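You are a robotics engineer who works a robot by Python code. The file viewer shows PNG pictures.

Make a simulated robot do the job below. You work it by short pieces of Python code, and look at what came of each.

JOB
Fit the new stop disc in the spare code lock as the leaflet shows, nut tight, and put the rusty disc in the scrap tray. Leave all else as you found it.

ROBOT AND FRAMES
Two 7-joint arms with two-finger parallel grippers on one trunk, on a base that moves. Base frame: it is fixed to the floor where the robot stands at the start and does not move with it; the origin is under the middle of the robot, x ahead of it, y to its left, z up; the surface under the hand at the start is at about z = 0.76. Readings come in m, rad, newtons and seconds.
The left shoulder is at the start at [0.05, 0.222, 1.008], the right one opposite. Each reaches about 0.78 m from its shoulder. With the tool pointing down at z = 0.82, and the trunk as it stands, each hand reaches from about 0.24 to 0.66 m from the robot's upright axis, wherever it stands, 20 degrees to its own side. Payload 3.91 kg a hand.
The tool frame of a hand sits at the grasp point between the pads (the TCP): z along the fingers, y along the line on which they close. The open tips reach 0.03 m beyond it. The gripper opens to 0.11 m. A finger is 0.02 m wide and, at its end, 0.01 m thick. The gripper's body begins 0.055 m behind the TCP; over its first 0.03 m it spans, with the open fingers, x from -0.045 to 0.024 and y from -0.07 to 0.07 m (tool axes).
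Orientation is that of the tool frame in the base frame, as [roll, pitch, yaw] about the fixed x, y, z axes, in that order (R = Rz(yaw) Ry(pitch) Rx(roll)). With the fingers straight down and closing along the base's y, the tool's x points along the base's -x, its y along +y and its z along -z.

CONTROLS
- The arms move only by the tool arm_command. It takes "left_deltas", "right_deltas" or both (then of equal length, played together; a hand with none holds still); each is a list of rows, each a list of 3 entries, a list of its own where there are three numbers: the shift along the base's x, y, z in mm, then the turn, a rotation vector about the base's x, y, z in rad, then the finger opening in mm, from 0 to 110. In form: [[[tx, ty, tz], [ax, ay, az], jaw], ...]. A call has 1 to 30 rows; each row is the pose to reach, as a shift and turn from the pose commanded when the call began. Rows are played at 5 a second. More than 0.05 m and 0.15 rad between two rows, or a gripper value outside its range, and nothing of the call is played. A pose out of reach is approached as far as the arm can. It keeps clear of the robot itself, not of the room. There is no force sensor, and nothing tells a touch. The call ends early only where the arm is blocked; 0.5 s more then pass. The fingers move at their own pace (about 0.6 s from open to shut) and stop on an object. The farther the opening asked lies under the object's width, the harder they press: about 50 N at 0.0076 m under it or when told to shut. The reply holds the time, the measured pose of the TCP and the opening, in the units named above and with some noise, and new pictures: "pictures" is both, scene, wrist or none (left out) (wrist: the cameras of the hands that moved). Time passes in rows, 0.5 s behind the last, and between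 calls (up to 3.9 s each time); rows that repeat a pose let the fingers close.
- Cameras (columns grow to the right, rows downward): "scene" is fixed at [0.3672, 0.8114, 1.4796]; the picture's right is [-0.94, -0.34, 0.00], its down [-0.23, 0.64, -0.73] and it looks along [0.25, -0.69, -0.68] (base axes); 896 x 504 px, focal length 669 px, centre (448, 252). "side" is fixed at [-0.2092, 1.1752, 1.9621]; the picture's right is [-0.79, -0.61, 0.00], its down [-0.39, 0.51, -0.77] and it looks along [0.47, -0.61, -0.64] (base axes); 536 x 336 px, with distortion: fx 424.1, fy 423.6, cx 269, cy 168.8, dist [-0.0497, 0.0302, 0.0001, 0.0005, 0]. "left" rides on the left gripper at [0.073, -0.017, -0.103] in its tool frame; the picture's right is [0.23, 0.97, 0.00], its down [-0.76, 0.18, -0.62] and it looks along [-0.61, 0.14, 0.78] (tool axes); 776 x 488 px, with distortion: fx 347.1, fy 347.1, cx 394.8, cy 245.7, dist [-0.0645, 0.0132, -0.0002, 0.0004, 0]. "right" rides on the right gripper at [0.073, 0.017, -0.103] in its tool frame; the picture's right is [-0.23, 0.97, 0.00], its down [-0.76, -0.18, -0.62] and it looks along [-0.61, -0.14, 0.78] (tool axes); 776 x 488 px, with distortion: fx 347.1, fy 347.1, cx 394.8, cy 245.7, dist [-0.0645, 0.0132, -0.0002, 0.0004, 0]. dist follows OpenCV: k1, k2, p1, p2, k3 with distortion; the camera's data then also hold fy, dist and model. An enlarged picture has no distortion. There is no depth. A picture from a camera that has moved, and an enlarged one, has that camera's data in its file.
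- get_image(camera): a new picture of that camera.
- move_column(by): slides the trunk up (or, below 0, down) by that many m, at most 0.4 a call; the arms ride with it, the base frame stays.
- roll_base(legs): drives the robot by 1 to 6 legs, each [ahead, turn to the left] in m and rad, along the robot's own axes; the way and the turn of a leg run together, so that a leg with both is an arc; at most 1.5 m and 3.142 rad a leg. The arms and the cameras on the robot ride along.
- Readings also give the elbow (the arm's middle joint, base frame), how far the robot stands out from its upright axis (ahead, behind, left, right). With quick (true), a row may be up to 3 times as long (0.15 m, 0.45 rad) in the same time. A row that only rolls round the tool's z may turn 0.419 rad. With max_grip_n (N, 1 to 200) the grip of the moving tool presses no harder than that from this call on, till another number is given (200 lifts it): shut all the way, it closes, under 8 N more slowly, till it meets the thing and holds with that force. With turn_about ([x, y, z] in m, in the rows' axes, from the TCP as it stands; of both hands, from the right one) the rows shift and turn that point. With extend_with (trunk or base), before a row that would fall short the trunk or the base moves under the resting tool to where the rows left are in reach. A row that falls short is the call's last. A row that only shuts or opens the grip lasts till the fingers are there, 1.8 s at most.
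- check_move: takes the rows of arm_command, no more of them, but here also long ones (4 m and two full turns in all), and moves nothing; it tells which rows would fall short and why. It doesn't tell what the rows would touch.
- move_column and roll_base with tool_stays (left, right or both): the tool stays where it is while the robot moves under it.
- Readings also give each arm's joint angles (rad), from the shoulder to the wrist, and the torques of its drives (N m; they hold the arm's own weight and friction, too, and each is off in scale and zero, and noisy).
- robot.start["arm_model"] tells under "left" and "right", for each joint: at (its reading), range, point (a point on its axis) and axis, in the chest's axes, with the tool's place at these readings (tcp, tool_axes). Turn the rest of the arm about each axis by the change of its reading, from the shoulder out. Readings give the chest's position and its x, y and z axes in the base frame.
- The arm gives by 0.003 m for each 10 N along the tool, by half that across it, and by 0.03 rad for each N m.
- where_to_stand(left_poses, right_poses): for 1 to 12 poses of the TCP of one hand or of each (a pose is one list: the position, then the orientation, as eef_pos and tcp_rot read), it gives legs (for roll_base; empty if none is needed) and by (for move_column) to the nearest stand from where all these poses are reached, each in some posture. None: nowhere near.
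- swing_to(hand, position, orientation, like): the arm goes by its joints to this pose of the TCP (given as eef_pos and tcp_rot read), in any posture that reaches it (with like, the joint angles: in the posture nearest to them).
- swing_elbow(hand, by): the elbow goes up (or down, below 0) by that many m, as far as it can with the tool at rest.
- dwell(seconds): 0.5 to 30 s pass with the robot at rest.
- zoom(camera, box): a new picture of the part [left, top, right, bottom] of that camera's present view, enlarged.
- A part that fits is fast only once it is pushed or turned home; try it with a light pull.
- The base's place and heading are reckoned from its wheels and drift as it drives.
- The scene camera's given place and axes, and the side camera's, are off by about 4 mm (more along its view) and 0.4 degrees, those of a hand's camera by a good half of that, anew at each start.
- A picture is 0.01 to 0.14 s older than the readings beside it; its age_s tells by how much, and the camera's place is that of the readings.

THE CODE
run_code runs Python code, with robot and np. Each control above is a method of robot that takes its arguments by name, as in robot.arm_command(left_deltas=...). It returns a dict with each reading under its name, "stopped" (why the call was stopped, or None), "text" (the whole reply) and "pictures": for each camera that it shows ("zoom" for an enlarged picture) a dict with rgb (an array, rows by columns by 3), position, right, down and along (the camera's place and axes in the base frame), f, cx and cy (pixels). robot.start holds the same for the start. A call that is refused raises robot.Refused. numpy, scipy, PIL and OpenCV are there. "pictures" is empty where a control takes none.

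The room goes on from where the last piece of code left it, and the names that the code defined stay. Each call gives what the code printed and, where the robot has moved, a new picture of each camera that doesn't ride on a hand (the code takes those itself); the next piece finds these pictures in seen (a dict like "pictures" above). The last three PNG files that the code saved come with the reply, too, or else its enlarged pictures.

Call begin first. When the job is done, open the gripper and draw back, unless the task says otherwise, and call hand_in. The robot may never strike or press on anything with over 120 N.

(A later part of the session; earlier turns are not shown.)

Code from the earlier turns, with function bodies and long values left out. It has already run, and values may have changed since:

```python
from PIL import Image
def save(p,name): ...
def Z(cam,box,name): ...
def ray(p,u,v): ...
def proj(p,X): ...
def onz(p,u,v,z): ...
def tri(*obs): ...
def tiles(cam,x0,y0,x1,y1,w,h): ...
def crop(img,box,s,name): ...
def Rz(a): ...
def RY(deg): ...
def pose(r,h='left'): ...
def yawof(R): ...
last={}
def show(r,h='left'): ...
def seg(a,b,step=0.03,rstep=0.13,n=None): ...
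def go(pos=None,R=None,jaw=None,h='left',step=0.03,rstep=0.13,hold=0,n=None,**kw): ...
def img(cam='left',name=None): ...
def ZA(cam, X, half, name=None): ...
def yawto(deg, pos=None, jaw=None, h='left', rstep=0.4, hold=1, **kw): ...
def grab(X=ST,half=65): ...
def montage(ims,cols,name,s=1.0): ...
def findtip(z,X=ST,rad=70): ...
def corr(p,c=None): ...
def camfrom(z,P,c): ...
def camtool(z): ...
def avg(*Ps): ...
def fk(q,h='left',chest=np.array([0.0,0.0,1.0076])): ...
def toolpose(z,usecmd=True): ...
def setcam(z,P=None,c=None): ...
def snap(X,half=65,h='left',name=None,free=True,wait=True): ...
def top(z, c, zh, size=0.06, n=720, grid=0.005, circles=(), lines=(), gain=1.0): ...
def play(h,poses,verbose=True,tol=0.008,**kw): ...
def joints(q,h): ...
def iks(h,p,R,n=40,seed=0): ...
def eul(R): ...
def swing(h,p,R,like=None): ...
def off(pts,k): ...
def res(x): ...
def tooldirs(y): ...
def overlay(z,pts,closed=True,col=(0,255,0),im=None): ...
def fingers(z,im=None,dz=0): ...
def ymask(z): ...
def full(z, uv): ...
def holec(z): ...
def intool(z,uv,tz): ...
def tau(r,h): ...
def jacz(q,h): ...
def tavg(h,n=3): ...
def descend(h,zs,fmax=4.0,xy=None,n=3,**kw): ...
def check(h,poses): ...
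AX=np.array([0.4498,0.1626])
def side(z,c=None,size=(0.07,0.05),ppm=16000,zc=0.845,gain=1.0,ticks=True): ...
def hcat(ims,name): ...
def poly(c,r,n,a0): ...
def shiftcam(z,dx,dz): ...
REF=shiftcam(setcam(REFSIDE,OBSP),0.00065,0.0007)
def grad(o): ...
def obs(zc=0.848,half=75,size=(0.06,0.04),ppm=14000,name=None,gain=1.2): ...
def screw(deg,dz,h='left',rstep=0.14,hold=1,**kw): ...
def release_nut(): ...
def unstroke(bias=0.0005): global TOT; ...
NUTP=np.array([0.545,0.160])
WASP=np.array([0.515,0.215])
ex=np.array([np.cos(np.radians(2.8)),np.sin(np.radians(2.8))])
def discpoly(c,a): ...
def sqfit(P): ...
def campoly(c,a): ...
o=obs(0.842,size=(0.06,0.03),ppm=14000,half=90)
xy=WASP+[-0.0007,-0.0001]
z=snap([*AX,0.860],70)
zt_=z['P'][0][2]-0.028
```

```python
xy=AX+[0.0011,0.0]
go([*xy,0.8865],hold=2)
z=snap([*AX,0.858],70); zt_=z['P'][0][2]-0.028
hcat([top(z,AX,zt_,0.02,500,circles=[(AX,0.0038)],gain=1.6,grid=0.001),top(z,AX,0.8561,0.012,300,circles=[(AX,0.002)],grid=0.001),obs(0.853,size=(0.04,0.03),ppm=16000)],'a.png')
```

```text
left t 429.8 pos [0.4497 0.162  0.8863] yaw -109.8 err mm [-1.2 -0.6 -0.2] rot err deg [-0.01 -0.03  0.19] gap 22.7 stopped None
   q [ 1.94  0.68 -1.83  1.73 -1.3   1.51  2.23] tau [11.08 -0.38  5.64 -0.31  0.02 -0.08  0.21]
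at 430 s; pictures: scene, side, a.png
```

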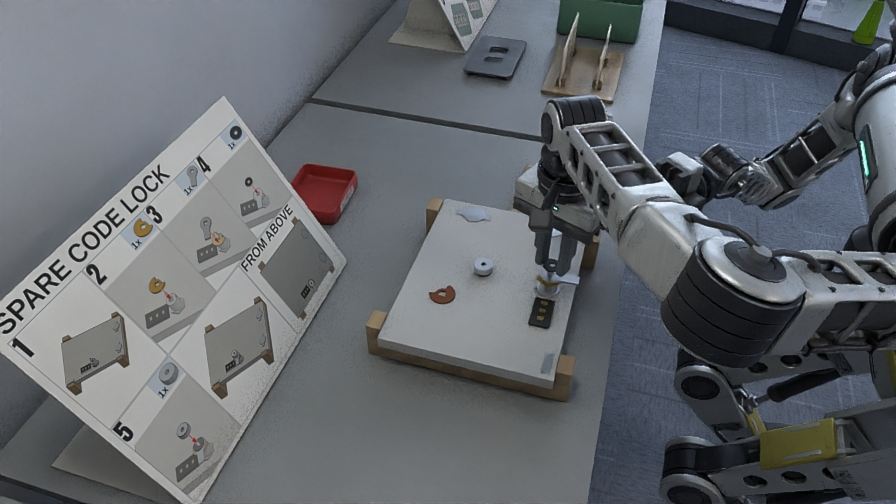

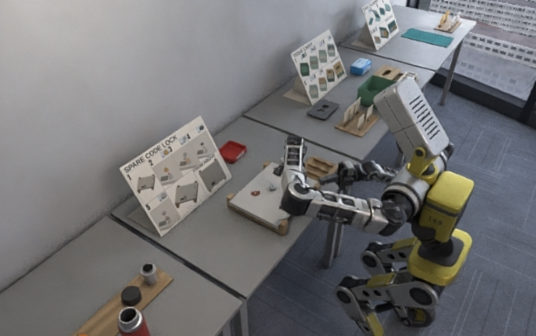

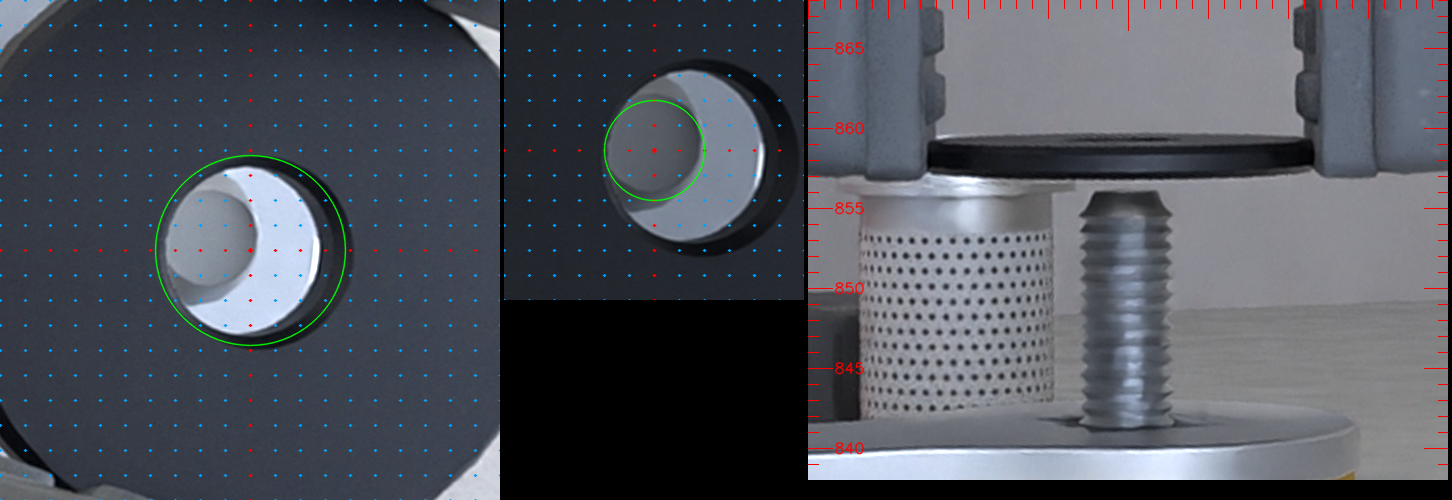

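```python
xy=xy+[0.0002,0.0003]
print(descend('left',[0.886,0.884,0.882,0.879,0.876,0.873,0.8718,0.871],fmax=1.2,xy=xy,n=2))
obs(0.846,size=(0.05,0.025),ppm=16000,name='a.png');
```

```text
0.8860 [0.4496 0.1621 0.8863] Fz -0.0 [11.37 -1.08  5.62 -0.74  0.06 -0.03  0.19]
0.8840 [0.4512 0.1621 0.8856] Fz 0.1 [11.24 -0.97  5.68 -0.85  0.08  0.04  0.19]
0.8820 [0.4502 0.1622 0.8823] Fz -0.5 [11.4  -1.1   5.94 -1.1  -0.14 -0.29  0.15]
0.8790 [0.4504 0.1618 0.8809] Fz 0.3 [11.15 -0.68  5.54 -1.05  0.04 -0.06  0.2 ]
0.8760 [0.4502 0.1627 0.8759] Fz 0.1 [11.22 -0.57  5.64 -0.89  0.08 -0.03  0.18]
0.8730 [0.4502 0.1634 0.8723] Fz -0.7 [11.55 -0.56  5.99 -0.67  0.07  0.01  0.2 ]
0.8718 [0.4509 0.1629 0.8731] Fz -0.0 [11.27 -0.74  5.68 -1.02  0.08 -0.    0.13]
0.8710 [0.452  0.1628 0.872 ] Fz -0.2 [11.44 -0.75  5.67 -0.64  0.06  0.01  0.17]
None
at 442 s; pictures: scene, side, a.png
```

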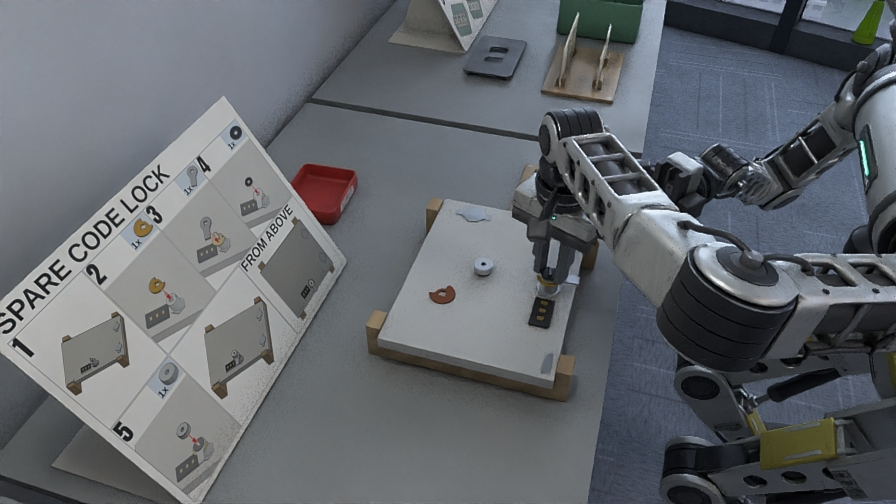

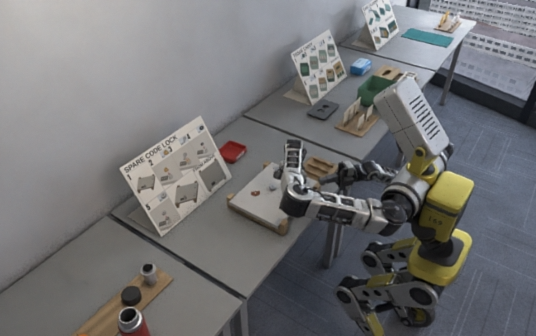

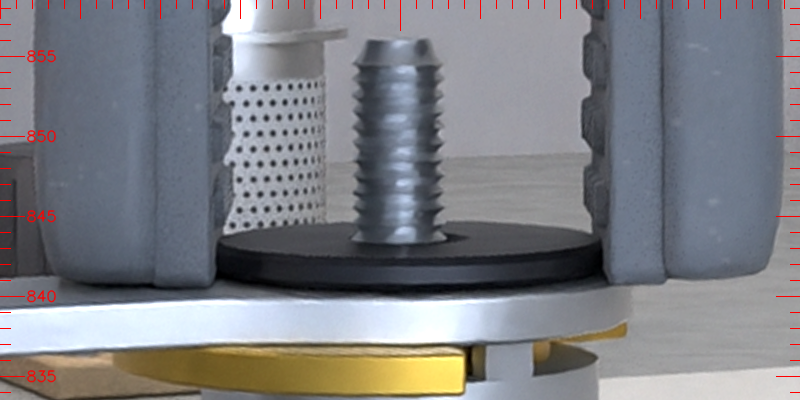

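```python
go([*xy,0.8718],verbose=False); go(jaw=32,hold=2,verbose=False); go([*xy,0.905],step=0.008,verbose=False)
o=obs(0.845,size=(0.05,0.03),ppm=16000)
yawto(269,jaw=40); go([*NUTP,0.905],step=0.025,verbose=False); go([*NUTP,0.865],step=0.012,hold=1)
z=snap([*NUTP,0.827],70)
hcat([o,top(z,NUTP,0.827,0.04,640,lines=[poly(NUTP,0.0135,12,14)],circles=[(NUTP,0.0038)])],'a.png')
```

```text
left t 448.4 pos [0.544 0.162 0.865] yaw -90.9 err mm [-1.  2.  0.] rot err deg [-0.06  0.09  0.09] gap 39.7 stopped None
   q [ 1.82  0.46 -1.86  1.24 -1.3   1.49  2.28] tau [13.54  0.57  5.3  -0.42  0.   -0.09  0.22]
at 449 s; pictures: scene, side, a.png
```

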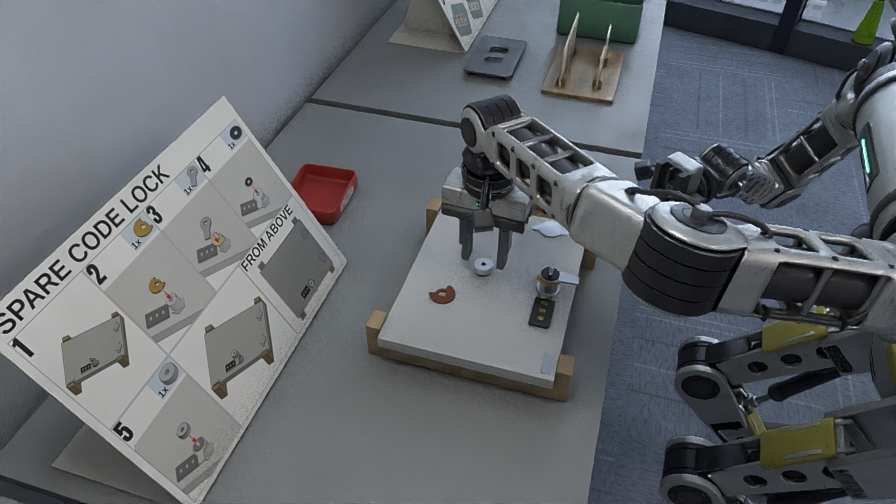

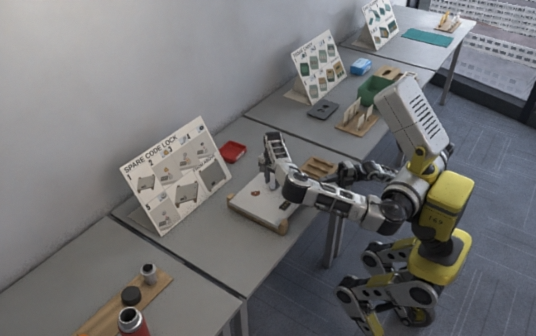

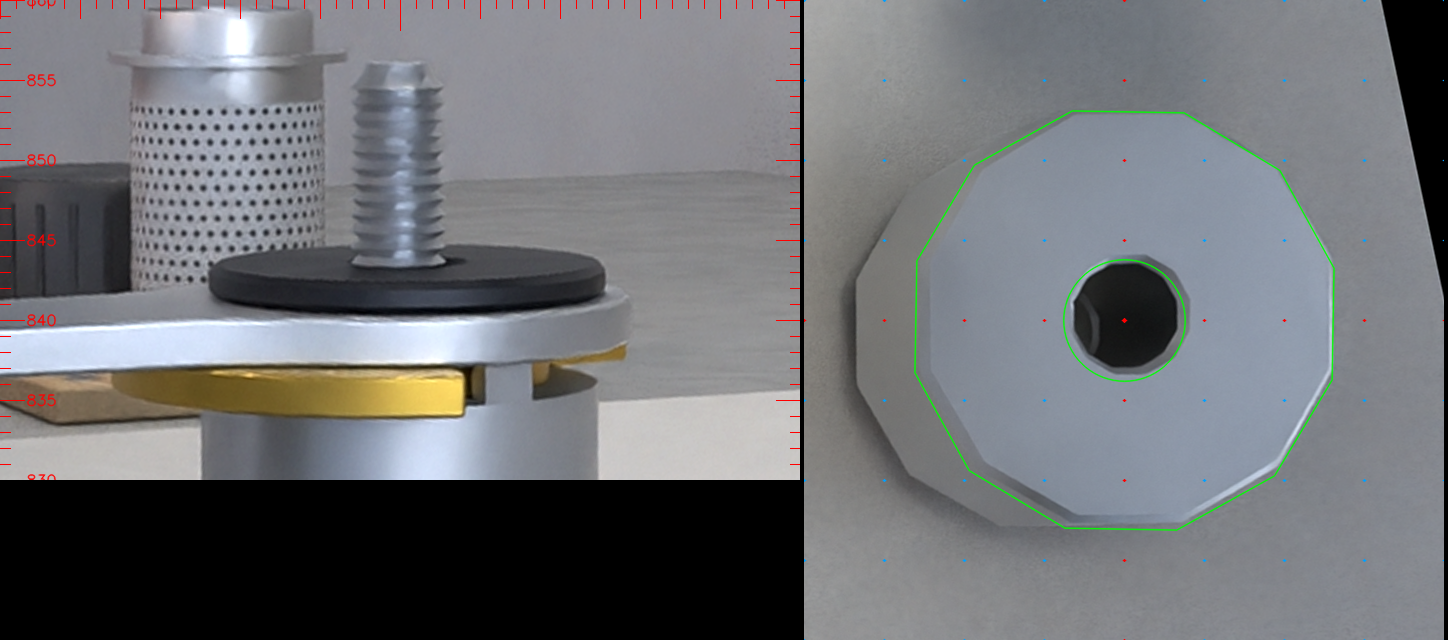

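```python
xy=NUTP+[0.0004,-0.0006]
go([*xy,0.8475],step=0.006,hold=1,verbose=False); go(jaw=0,hold=4,max_grip_n=30)
go([*xy,0.865],step=0.006,verbose=False); go([*xy,0.91],step=0.015,verbose=False)
go([*AX,0.91],step=0.02,verbose=False); go([*AX,0.897],step=0.006,hold=1)
z=snap([*AX,0.872],80); zt_=z['P'][0][2]-0.0205
hcat([top(z,AX,zt_,0.032,560,lines=[poly(AX,0.0135,12,14)],circles=[(AX,0.0038)],gain=1.2),obs(0.862,size=(0.04,0.035),ppm=16000)],'a.png')
```

```text
left t 451.8 pos [0.5434 0.1593 0.8467] yaw -90.9 err mm [-2.  -0.1 -0.8] rot err deg [-0.06  0.09  0.09] gap 26.1 stopped None
   q [ 1.79  0.46 -1.86  1.24 -1.32  1.46  2.29] tau [13.87 -0.07  5.61 -0.8   0.08  0.02  0.19]
left t 456.2 pos [0.4498 0.1627 0.8982] yaw -91.0 err mm [0.  0.1 1.2] rot err deg [-0.06  0.09 -0.02] gap 26.1 stopped None
   q [ 1.97  0.68 -1.84  1.72 -1.26  1.52  2.55] tau [10.92 -0.33  5.8  -0.97  0.02 -0.12  0.19]
at 457 s; pictures: scene, side, a.png
```

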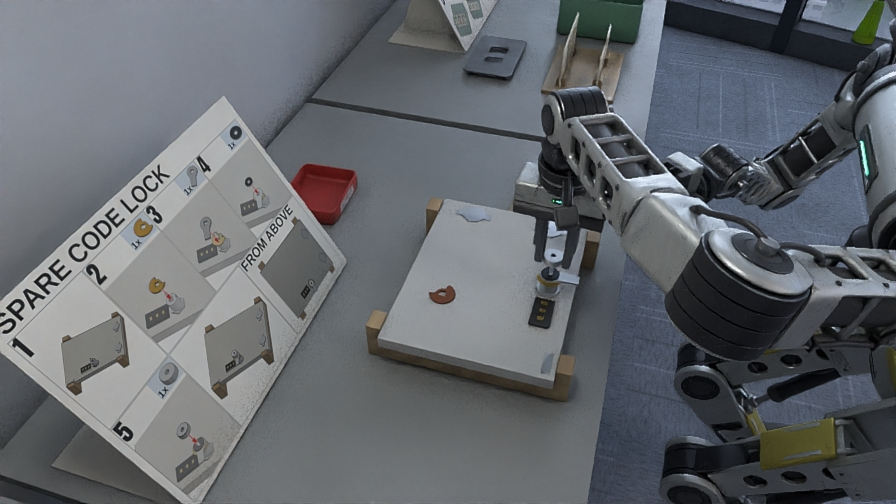

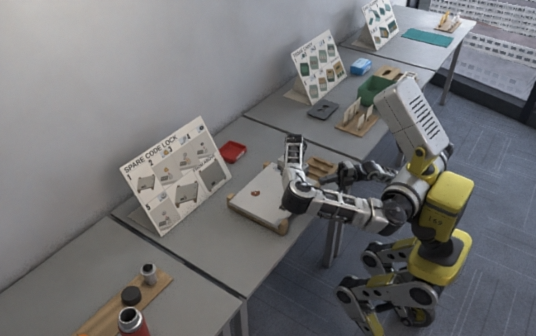

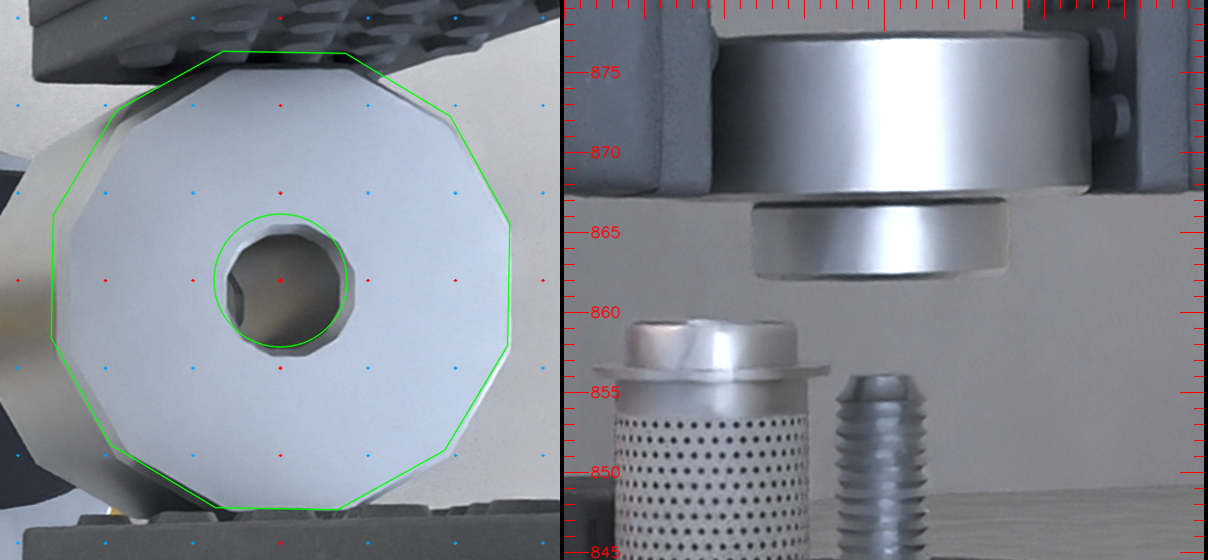

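```python
xy=AX+[0.0003,0.0003]
print(descend('left',[0.893,0.891,0.889,0.887,0.885,0.883,0.882,0.881,0.880,0.879],fmax=2.5,xy=xy,n=2))
obs(0.852,size=(0.04,0.03),ppm=16000,name='a.png');
```

```text
0.8930 [0.4497 0.1622 0.8929] Fz -0.0 [11.54 -0.9   5.67 -0.85  0.09 -0.02  0.2 ]
0.8910 [0.4503 0.1632 0.8911] Fz 0.6 [11.19 -0.78  5.5  -1.18  0.06 -0.05  0.13]
0.8890 [0.4501 0.164  0.888 ] Fz 1.0 [11.16 -0.85  5.24 -0.98 -0.02  0.16  0.16]
0.8870 [0.4505 0.1638 0.8878] Fz 0.7 [11.04 -1.02  5.73 -0.91  0.09  0.03  0.13]
0.8850 [0.45   0.1643 0.8859] Fz -0.2 [11.52 -0.85  5.79 -1.1   0.04  0.05  0.16]
0.8830 [0.4498 0.1635 0.8832] Fz 0.3 [11.44 -1.01  5.54 -0.91  0.02 -0.02  0.16]
0.8820 [0.4492 0.1635 0.8832] Fz 0.1 [11.24 -0.51  5.92 -0.98  0.01  0.09  0.2 ]
0.8810 [0.4503 0.1629 0.8824] Fz 2.5 [10.43 -0.86  5.02 -0.7   0.02  0.03  0.17]
(0.881, np.float64(2.537941271763359))
at 469 s; pictures: scene, side, a.png
```

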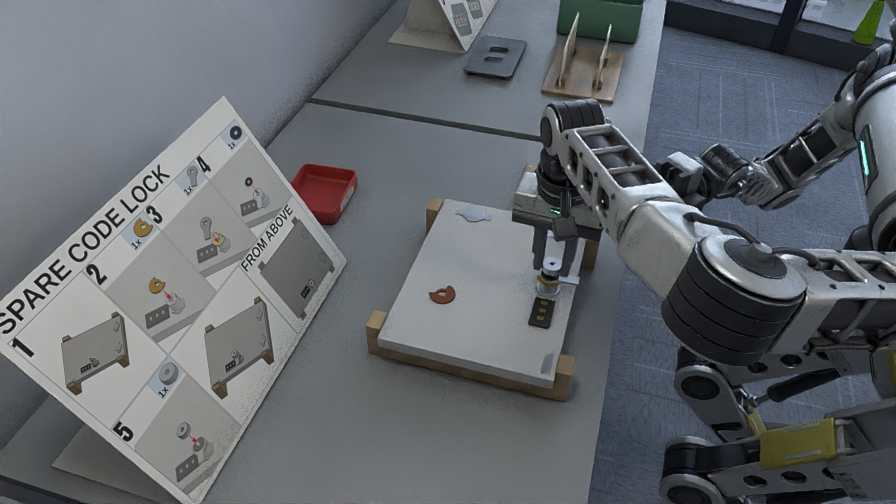

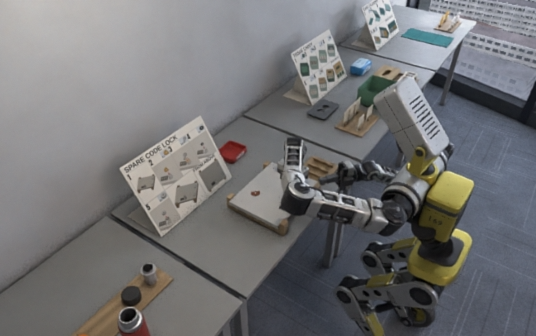

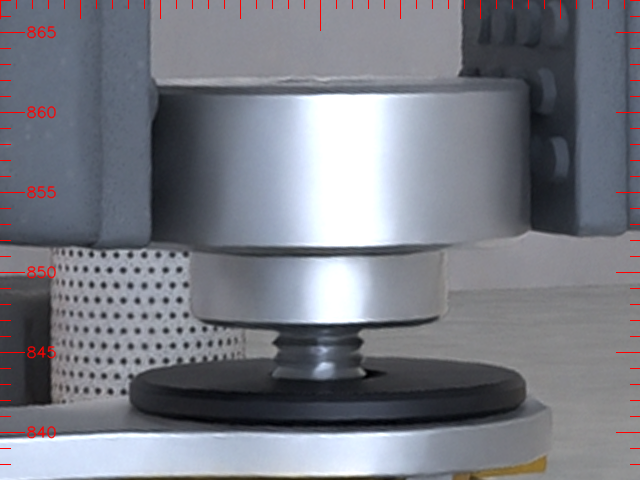

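```python
go([*AX,0.8808],verbose=False)
for y in [169,69,-31]:
    r=screw(y,-0.00028); show(r)
DN=300
o1=obs(0.852,size=(0.04,0.03),ppm=14000)
r=go([*AX,0.8835],hold=2)
o2=obs(0.852,size=(0.04,0.03),ppm=14000)
go([*AX,0.8812],hold=1)
hcat([o1,o2],'a.png')
```

```text
left t 472.6 pos [0.4507 0.1624 0.8821] yaw 169.3 err mm [ 0.9 -0.2  1.6] rot err deg [-0.27 -0.3   0.29] gap 26.1 stopped None
   q [ 1.84  0.7  -1.72  1.74 -1.36  1.56  0.83] tau [ 9.39 -1.48  5.03  0.48  0.59  0.23  0.14]
left t 475.5 pos [0.4502 0.1616 0.8817] yaw 68.9 err mm [ 0.4 -1.   1.5] rot err deg [-0.11 -0.12 -0.1 ] gap 26.1 stopped None
   q [ 1.79  0.7  -1.64  1.74 -1.4   1.61 -0.91] tau [8.79 0.06 4.22 0.31 0.03 0.39 0.09]
left t 478.4 pos [0.4501 0.1621 0.8814] yaw -31.0 err mm [ 0.3 -0.5  1.4] rot err deg [0.03 0.12 0.03] gap 26.1 stopped None
   q [ 1.72  0.7  -1.57  1.74 -1.44  1.65 -2.64] tau [ 9.93 -0.49  4.69 -0.17  0.01  0.08  0.13]
left t 479.0 pos [0.4502 0.1621 0.8814] yaw -31.1 err mm [ 0.4 -0.5 -2.1] rot err deg [-0.09  0.25 -0.09] gap 26.1 stopped None
   q [ 1.72  0.7  -1.57  1.73 -1.44  1.65 -2.65] tau [13.23  0.45  6.5  -0.75 -0.48  0.09  0.18]
left t 479.5 pos [0.4501 0.1621 0.8814] yaw -31.1 err mm [ 0.3 -0.5  0.2] rot err deg [-0.09  0.25 -0.09] gap 26.1 stopped None
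   q [ 1.72  0.7  -1.57  1.74 -1.44  1.65 -2.65] tau [11.35  0.01  6.25 -0.48 -0.06  0.07  0.26]
at 480 s; pictures: scene, side, a.png
```

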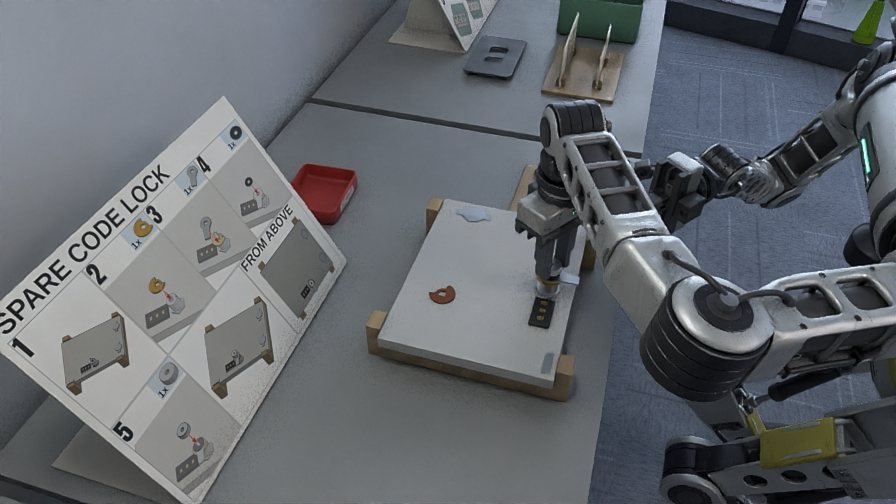

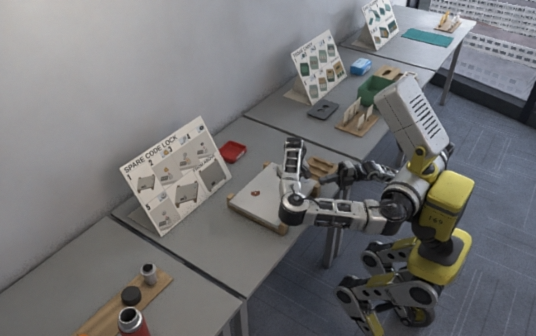

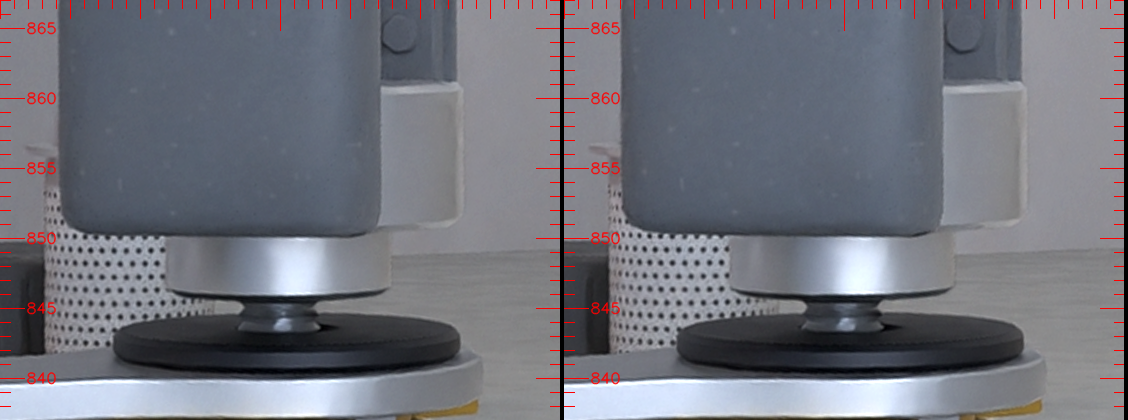

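```python
def regrip(y0=269,N=30):
    go(jaw=40,hold=2,verbose=False); yawto(y0)
    go([*AX,0.8822-DN/360*0.001],verbose=False,hold=1)
    z=snap([*AX,0.86],80)
    r=go(jaw=0,hold=3,max_grip_n=N,verbose=False); print('gap',r['left_finger_gap'])
    return top(z,AX,0.862-DN/360*0.001,0.032,400,lines=[poly(AX,0.0135,12,y0+15)],grid=0)
oo=[];tt=[]
for k in range(3):
    tt.append(regrip())
    for y in [119,-31]:
        r=screw(y,-0.00042); print(y,pose(r)[0],tau(r,'left'),r['left_finger_gap'])
    DN+=300; oo.append(obs(0.850,size=(0.04,0.03),ppm=12000))
hcat(tt,'a.png'); hcat(oo,'b.png')
```

```text
gap 0.024
119 [0.4492 0.1626 0.8806] [10.16 -0.65  5.45 -0.83 -0.03  0.11  0.16] 0.024
-31 [0.4495 0.1636 0.8801] [11.95 -0.11  5.68 -1.37 -0.63  0.    0.15] 0.024
gap 0.0255
119 [0.4491 0.1617 0.8806] [10.68  0.68  5.38 -0.36  0.13  0.56  0.07] 0.0254
-31 [0.4499 0.1638 0.88  ] [10.98 -0.08  6.03 -0.52 -0.18  0.1   0.14] 0.025
gap 0.0261
119 [0.4509 0.1622 0.8803] [10.01  0.67  4.87  0.04  0.05  0.48  0.14] 0.0261
-31 [0.4506 0.1628 0.8798] [11.05 -0.16  5.88  0.04 -0.01  0.18  0.16] 0.0261
at 527 s; pictures: scene, side, a.png, b.png
```

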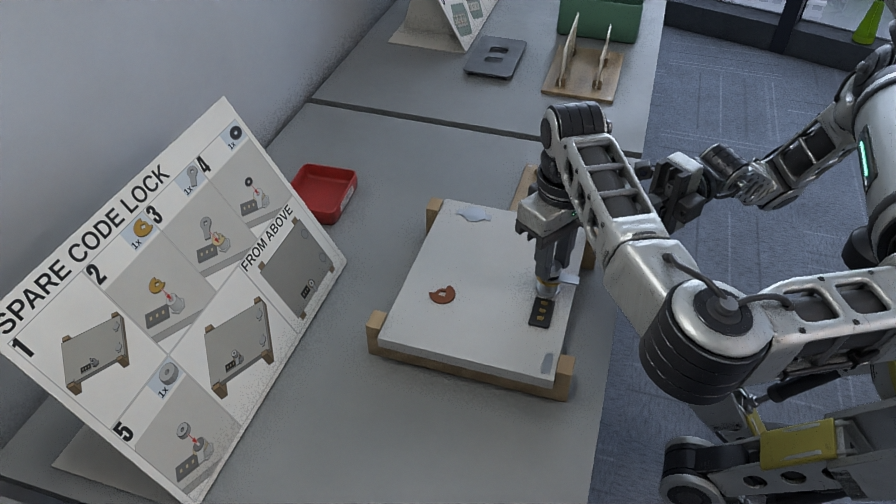

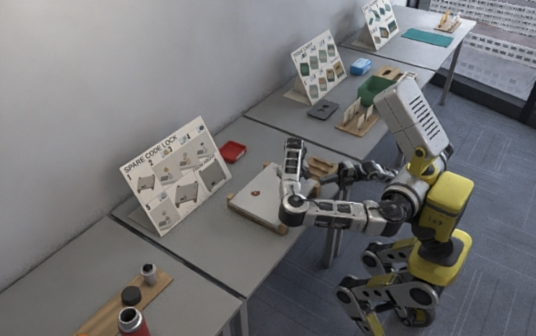

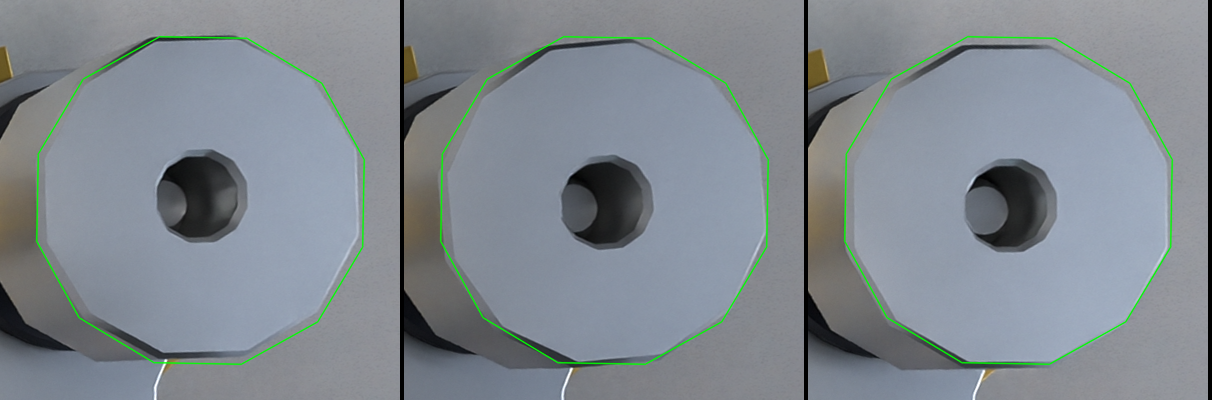

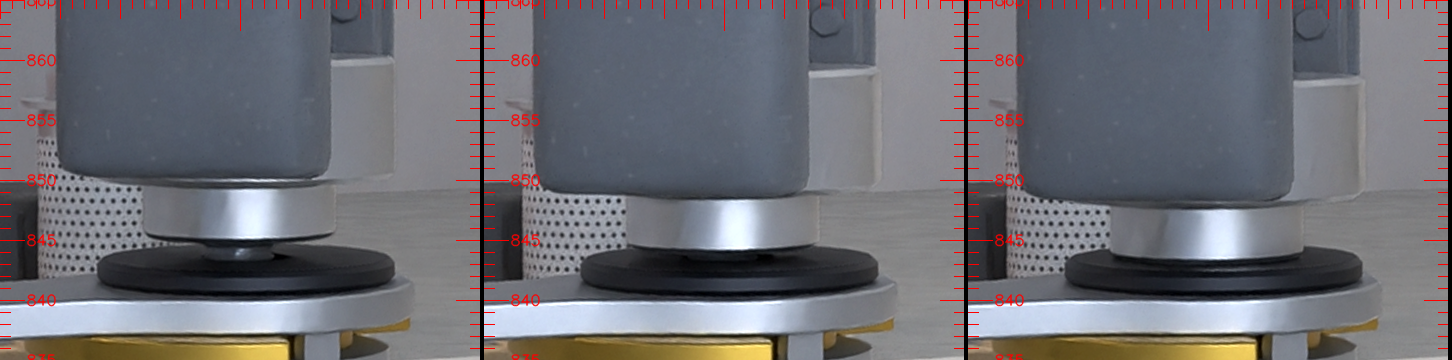

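```python
t_=regrip(269,50)
base=tavg('left',3)[6]; print('base',base)
y=269; LOG=[]
while y>-31:
    st=20 if (not LOG or LOG[-1][1]>-0.1) else 10
    y-=st; r=screw(y,-0.001*st/360,rstep=0.09); t=(tavg('left',2)[6]*2+tau(r,'left')[6])/3-base; r=last['r']; DN+=st
    ye=(yawof(pose(r)[1])-y+180)%360-180
    LOG.append((DN,t)); print(DN,'yaw',y,'lag %.1f'%ye,'torque %.2f'%t,'gap %.1f'%(r['left_finger_gap']*1000))
    if t<-0.35: break
z=snap([*AX,0.855],80,free=False)
hcat([z,obs(0.848,size=(0.05,0.03),ppm=16000)],'a.png')
```

```text
gap 0.0238
base 0.15333333333333335
1220 yaw 249 lag -0.1 torque 0.04 gap 23.8
1240 yaw 229 lag -0.0 torque -0.04 gap 24.1
1260 yaw 209 lag 0.1 torque -0.01 gap 24.1
1280 yaw 189 lag -0.0 torque -0.06 gap 24.1
1300 yaw 169 lag -0.1 torque -0.04 gap 24.1
1320 yaw 149 lag 0.0 torque -0.03 gap 24.1
1340 yaw 129 lag 0.0 torque -0.09 gap 24.1
1360 yaw 109 lag -0.1 torque -0.02 gap 24.1
1380 yaw 89 lag -0.1 torque -0.04 gap 24.1
1400 yaw 69 lag 0.0 torque -0.06 gap 24.1
1420 yaw 49 lag -0.0 torque -0.10 gap 24.1
1440 yaw 29 lag 0.0 torque -0.12 gap 24.1
1450 yaw 19 lag 0.1 torque -0.12 gap 24.1
1460 yaw 9 lag 0.3 torque -0.14 gap 24.1
1470 yaw -1 lag -0.0 torque -0.14 gap 24.1
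1480 yaw -11 lag 0.0 torque -0.20 gap 24.1
1490 yaw -21 lag 0.1 torque -0.17 gap 24.1
1500 yaw -31 lag 0.3 torque -0.20 gap 24.1
at 572 s; pictures: scene, side, a.png
```

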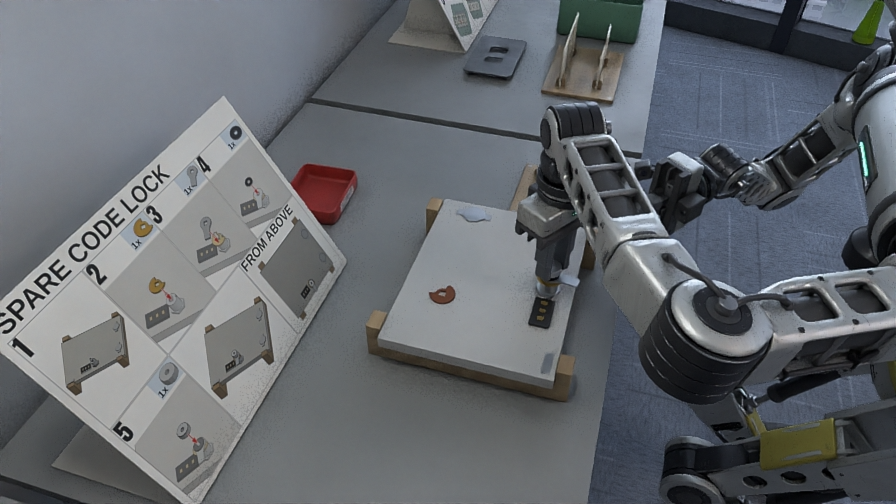

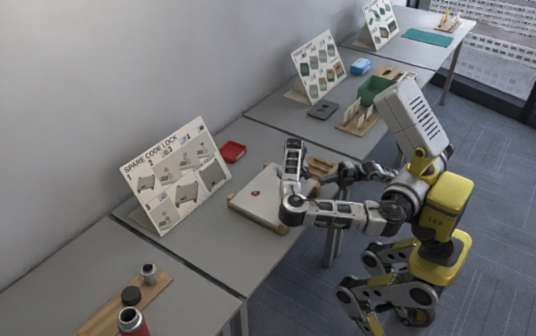

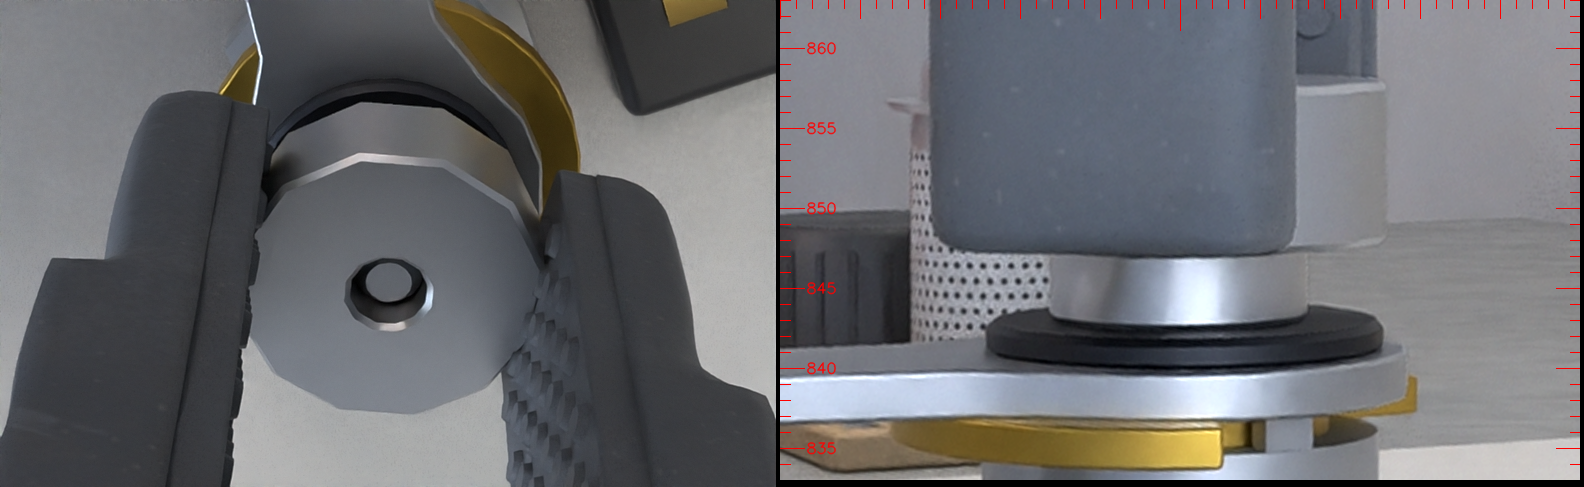

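```python
go(jaw=40,hold=2,verbose=False); go([*AX,0.90],step=0.01,verbose=False); yawto(150)
z=snap([*(AX-0.008*ex),0.843],110)
o=obs(0.846,size=(0.05,0.035),ppm=16000)
hcat([top(z,AX-0.01*ex,0.8411,0.07,700,lines=[campoly(AX,2.8),campoly(AX,-5)],grid=0),top(z,AX,0.8386,0.045,450,lines=[discpoly(AX,2.8)],grid=0),top(z,AX,0.858,0.032,400,lines=[poly(AX,0.0135,12,14)],grid=0)],'a.png')
hcat([side(REF,size=(0.05,0.035),ppm=16000,zc=0.846,gain=1.2),o],'b.png')
```

```text
at 577 s; pictures: scene, side, a.png, b.png
```

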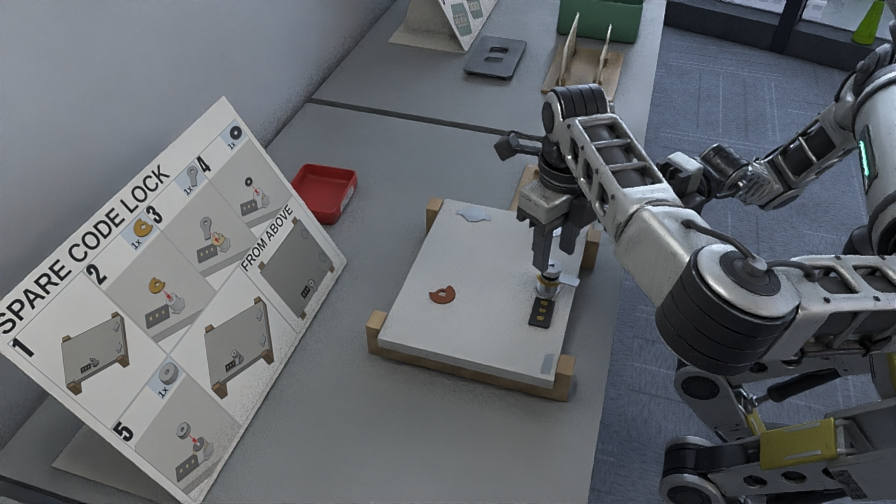

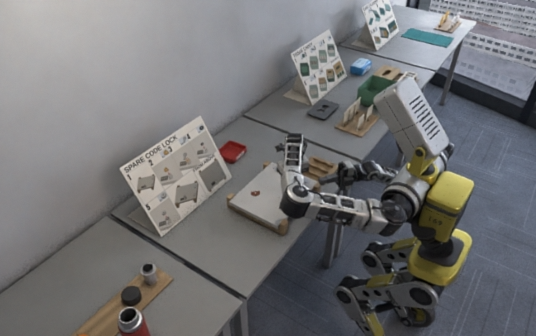

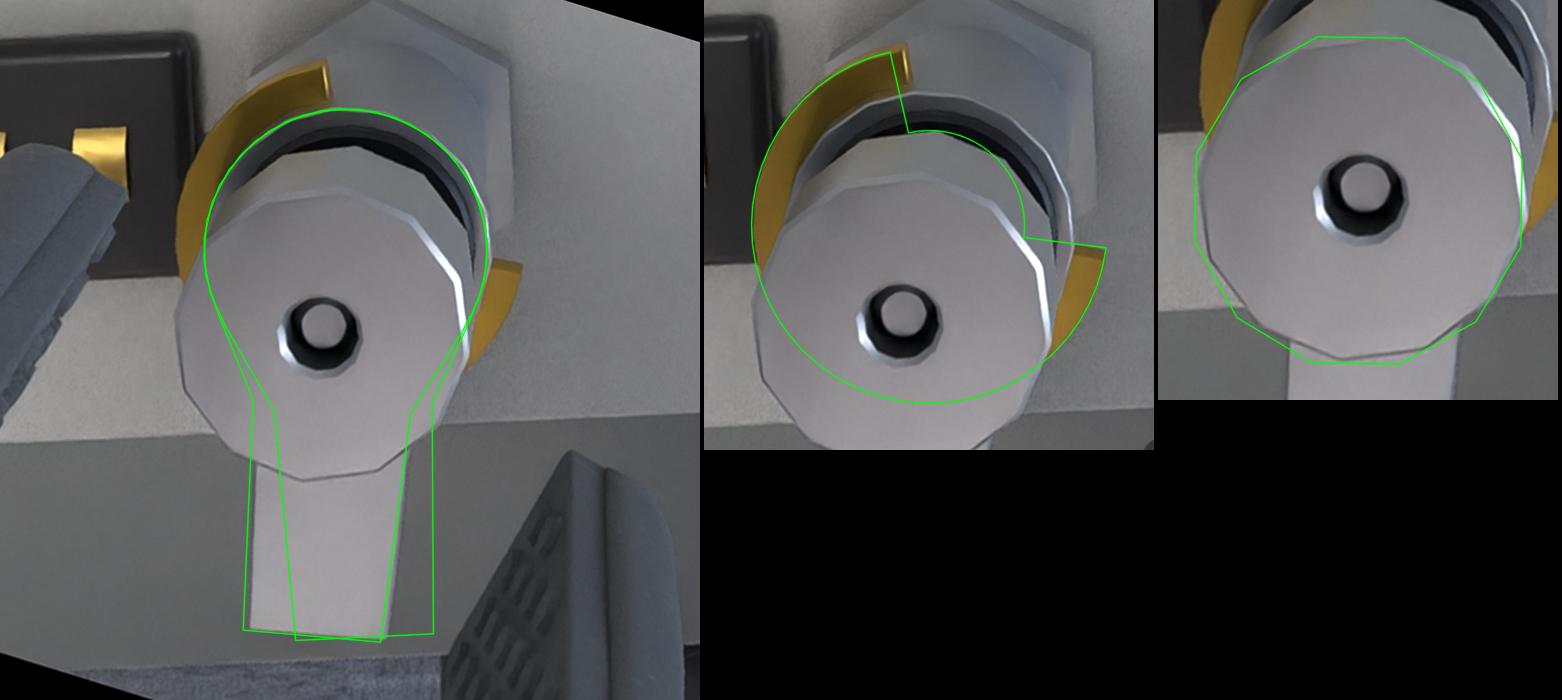

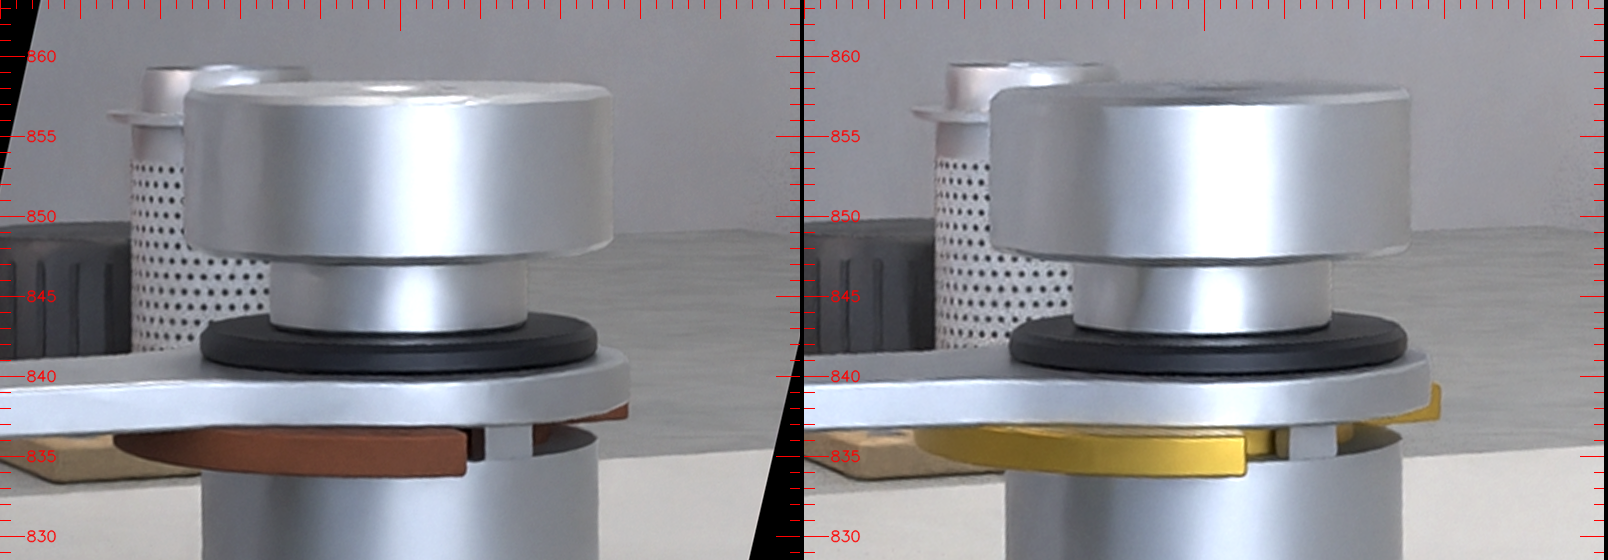

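```python
yawto(248.5); go([*AX,0.8785],step=0.007,hold=1,verbose=False)
r=go(jaw=0,hold=3,max_grip_n=50)
base=tavg('left',4)[6]; print('base',base)
y=248.5
for k in range(14):
    st=8
    y-=st; r=screw(y,-0.001*st/360,rstep=0.07); t=(tavg('left',3)[6]*3+tau(r,'left')[6])/4-base; r=last['r']; DN+=st
    ye=(yawof(pose(r)[1])-y+180)%360-180
    print(DN,'yaw',y,'lag %.1f'%ye,'torque %.2f'%t,'gap %.1f'%(r['left_finger_gap']*1000))
    if t<-0.42: break
z=snap([*AX,0.855],80,free=False)
hcat([z,obs(0.848,size=(0.05,0.03),ppm=16000)],'a.png')
```

```text
left t 580.8 pos [0.4505 0.1625 0.8792] yaw -111.5 err mm [ 0.7 -0.1  0.7] rot err deg [-0.05 -0.14  0.03] gap 24.7 stopped None
   q [ 1.95  0.68 -1.86  1.74 -1.29  1.47  2.2 ] tau [10.75 -0.35  5.41 -0.07  0.18  0.2   0.22]
base 0.2325
1508 yaw 240.5 lag 0.2 torque -0.18 gap 23.8
1516 yaw 232.5 lag 0.3 torque -0.24 gap 23.8
1524 yaw 224.5 lag 0.3 torque -0.24 gap 23.8
1532 yaw 216.5 lag 0.1 torque -0.25 gap 23.8
1540 yaw 208.5 lag 0.0 torque -0.27 gap 23.8
1548 yaw 200.5 lag 0.2 torque -0.27 gap 23.8
1556 yaw 192.5 lag -0.0 torque -0.31 gap 23.8
1564 yaw 184.5 lag 0.1 torque -0.35 gap 23.8
1572 yaw 176.5 lag 0.1 torque -0.34 gap 23.8
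1580 yaw 168.5 lag 1.2 torque -0.81 gap 24.4
at 606 s; pictures: scene, side, a.png
```

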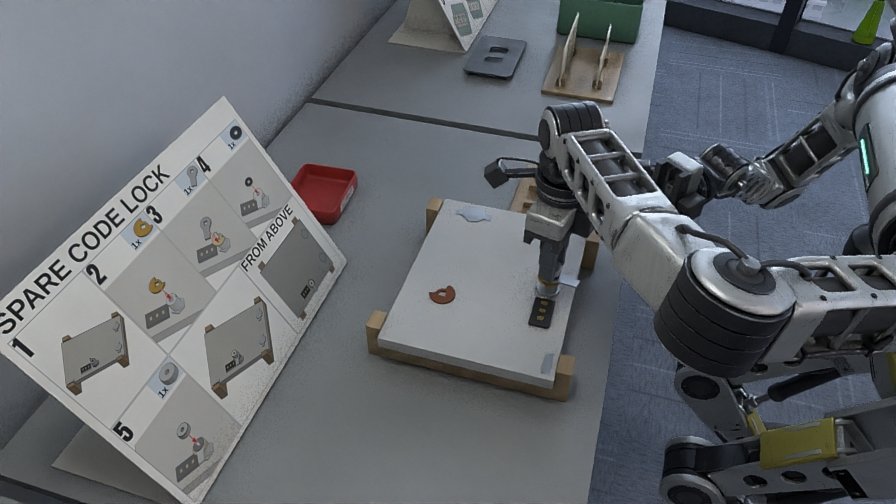

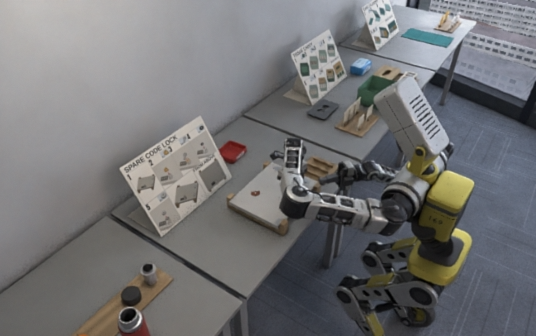

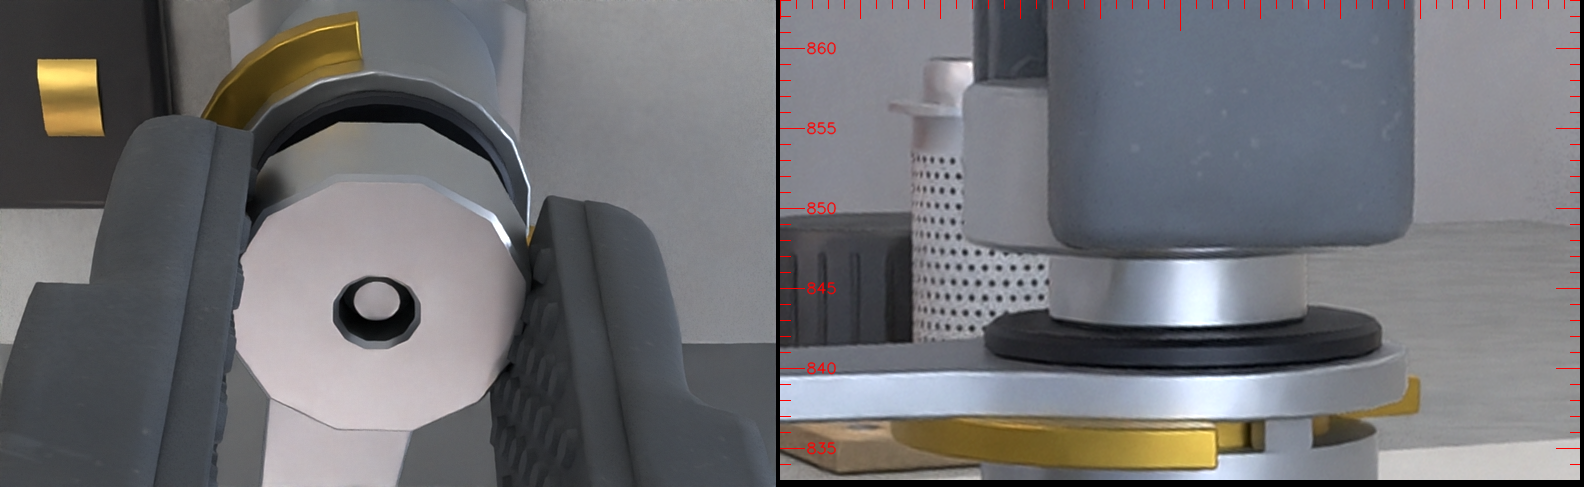

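```python
go(jaw=40,hold=2,verbose=False); go([*AX,0.90],step=0.01,verbose=False); yawto(3,pos=[AX[0]+0.0,AX[1],0.90])
z=snap([*(AX-0.008*ex),0.843],110)
o=obs(0.846,size=(0.05,0.035),ppm=16000)
hcat([top(z,AX-0.01*ex,0.8411,0.07,700,lines=[campoly(AX,2.8),campoly(AX,-5)],grid=0),o],'a.png')
ZN1=z
Image.fromarray(top(z,AX,0.8578,0.032,500,lines=[poly(AX,0.0135,12,14)],grid=0)).save('b.png')
```

```text
at 611 s; pictures: scene, side, a.png, b.png
```

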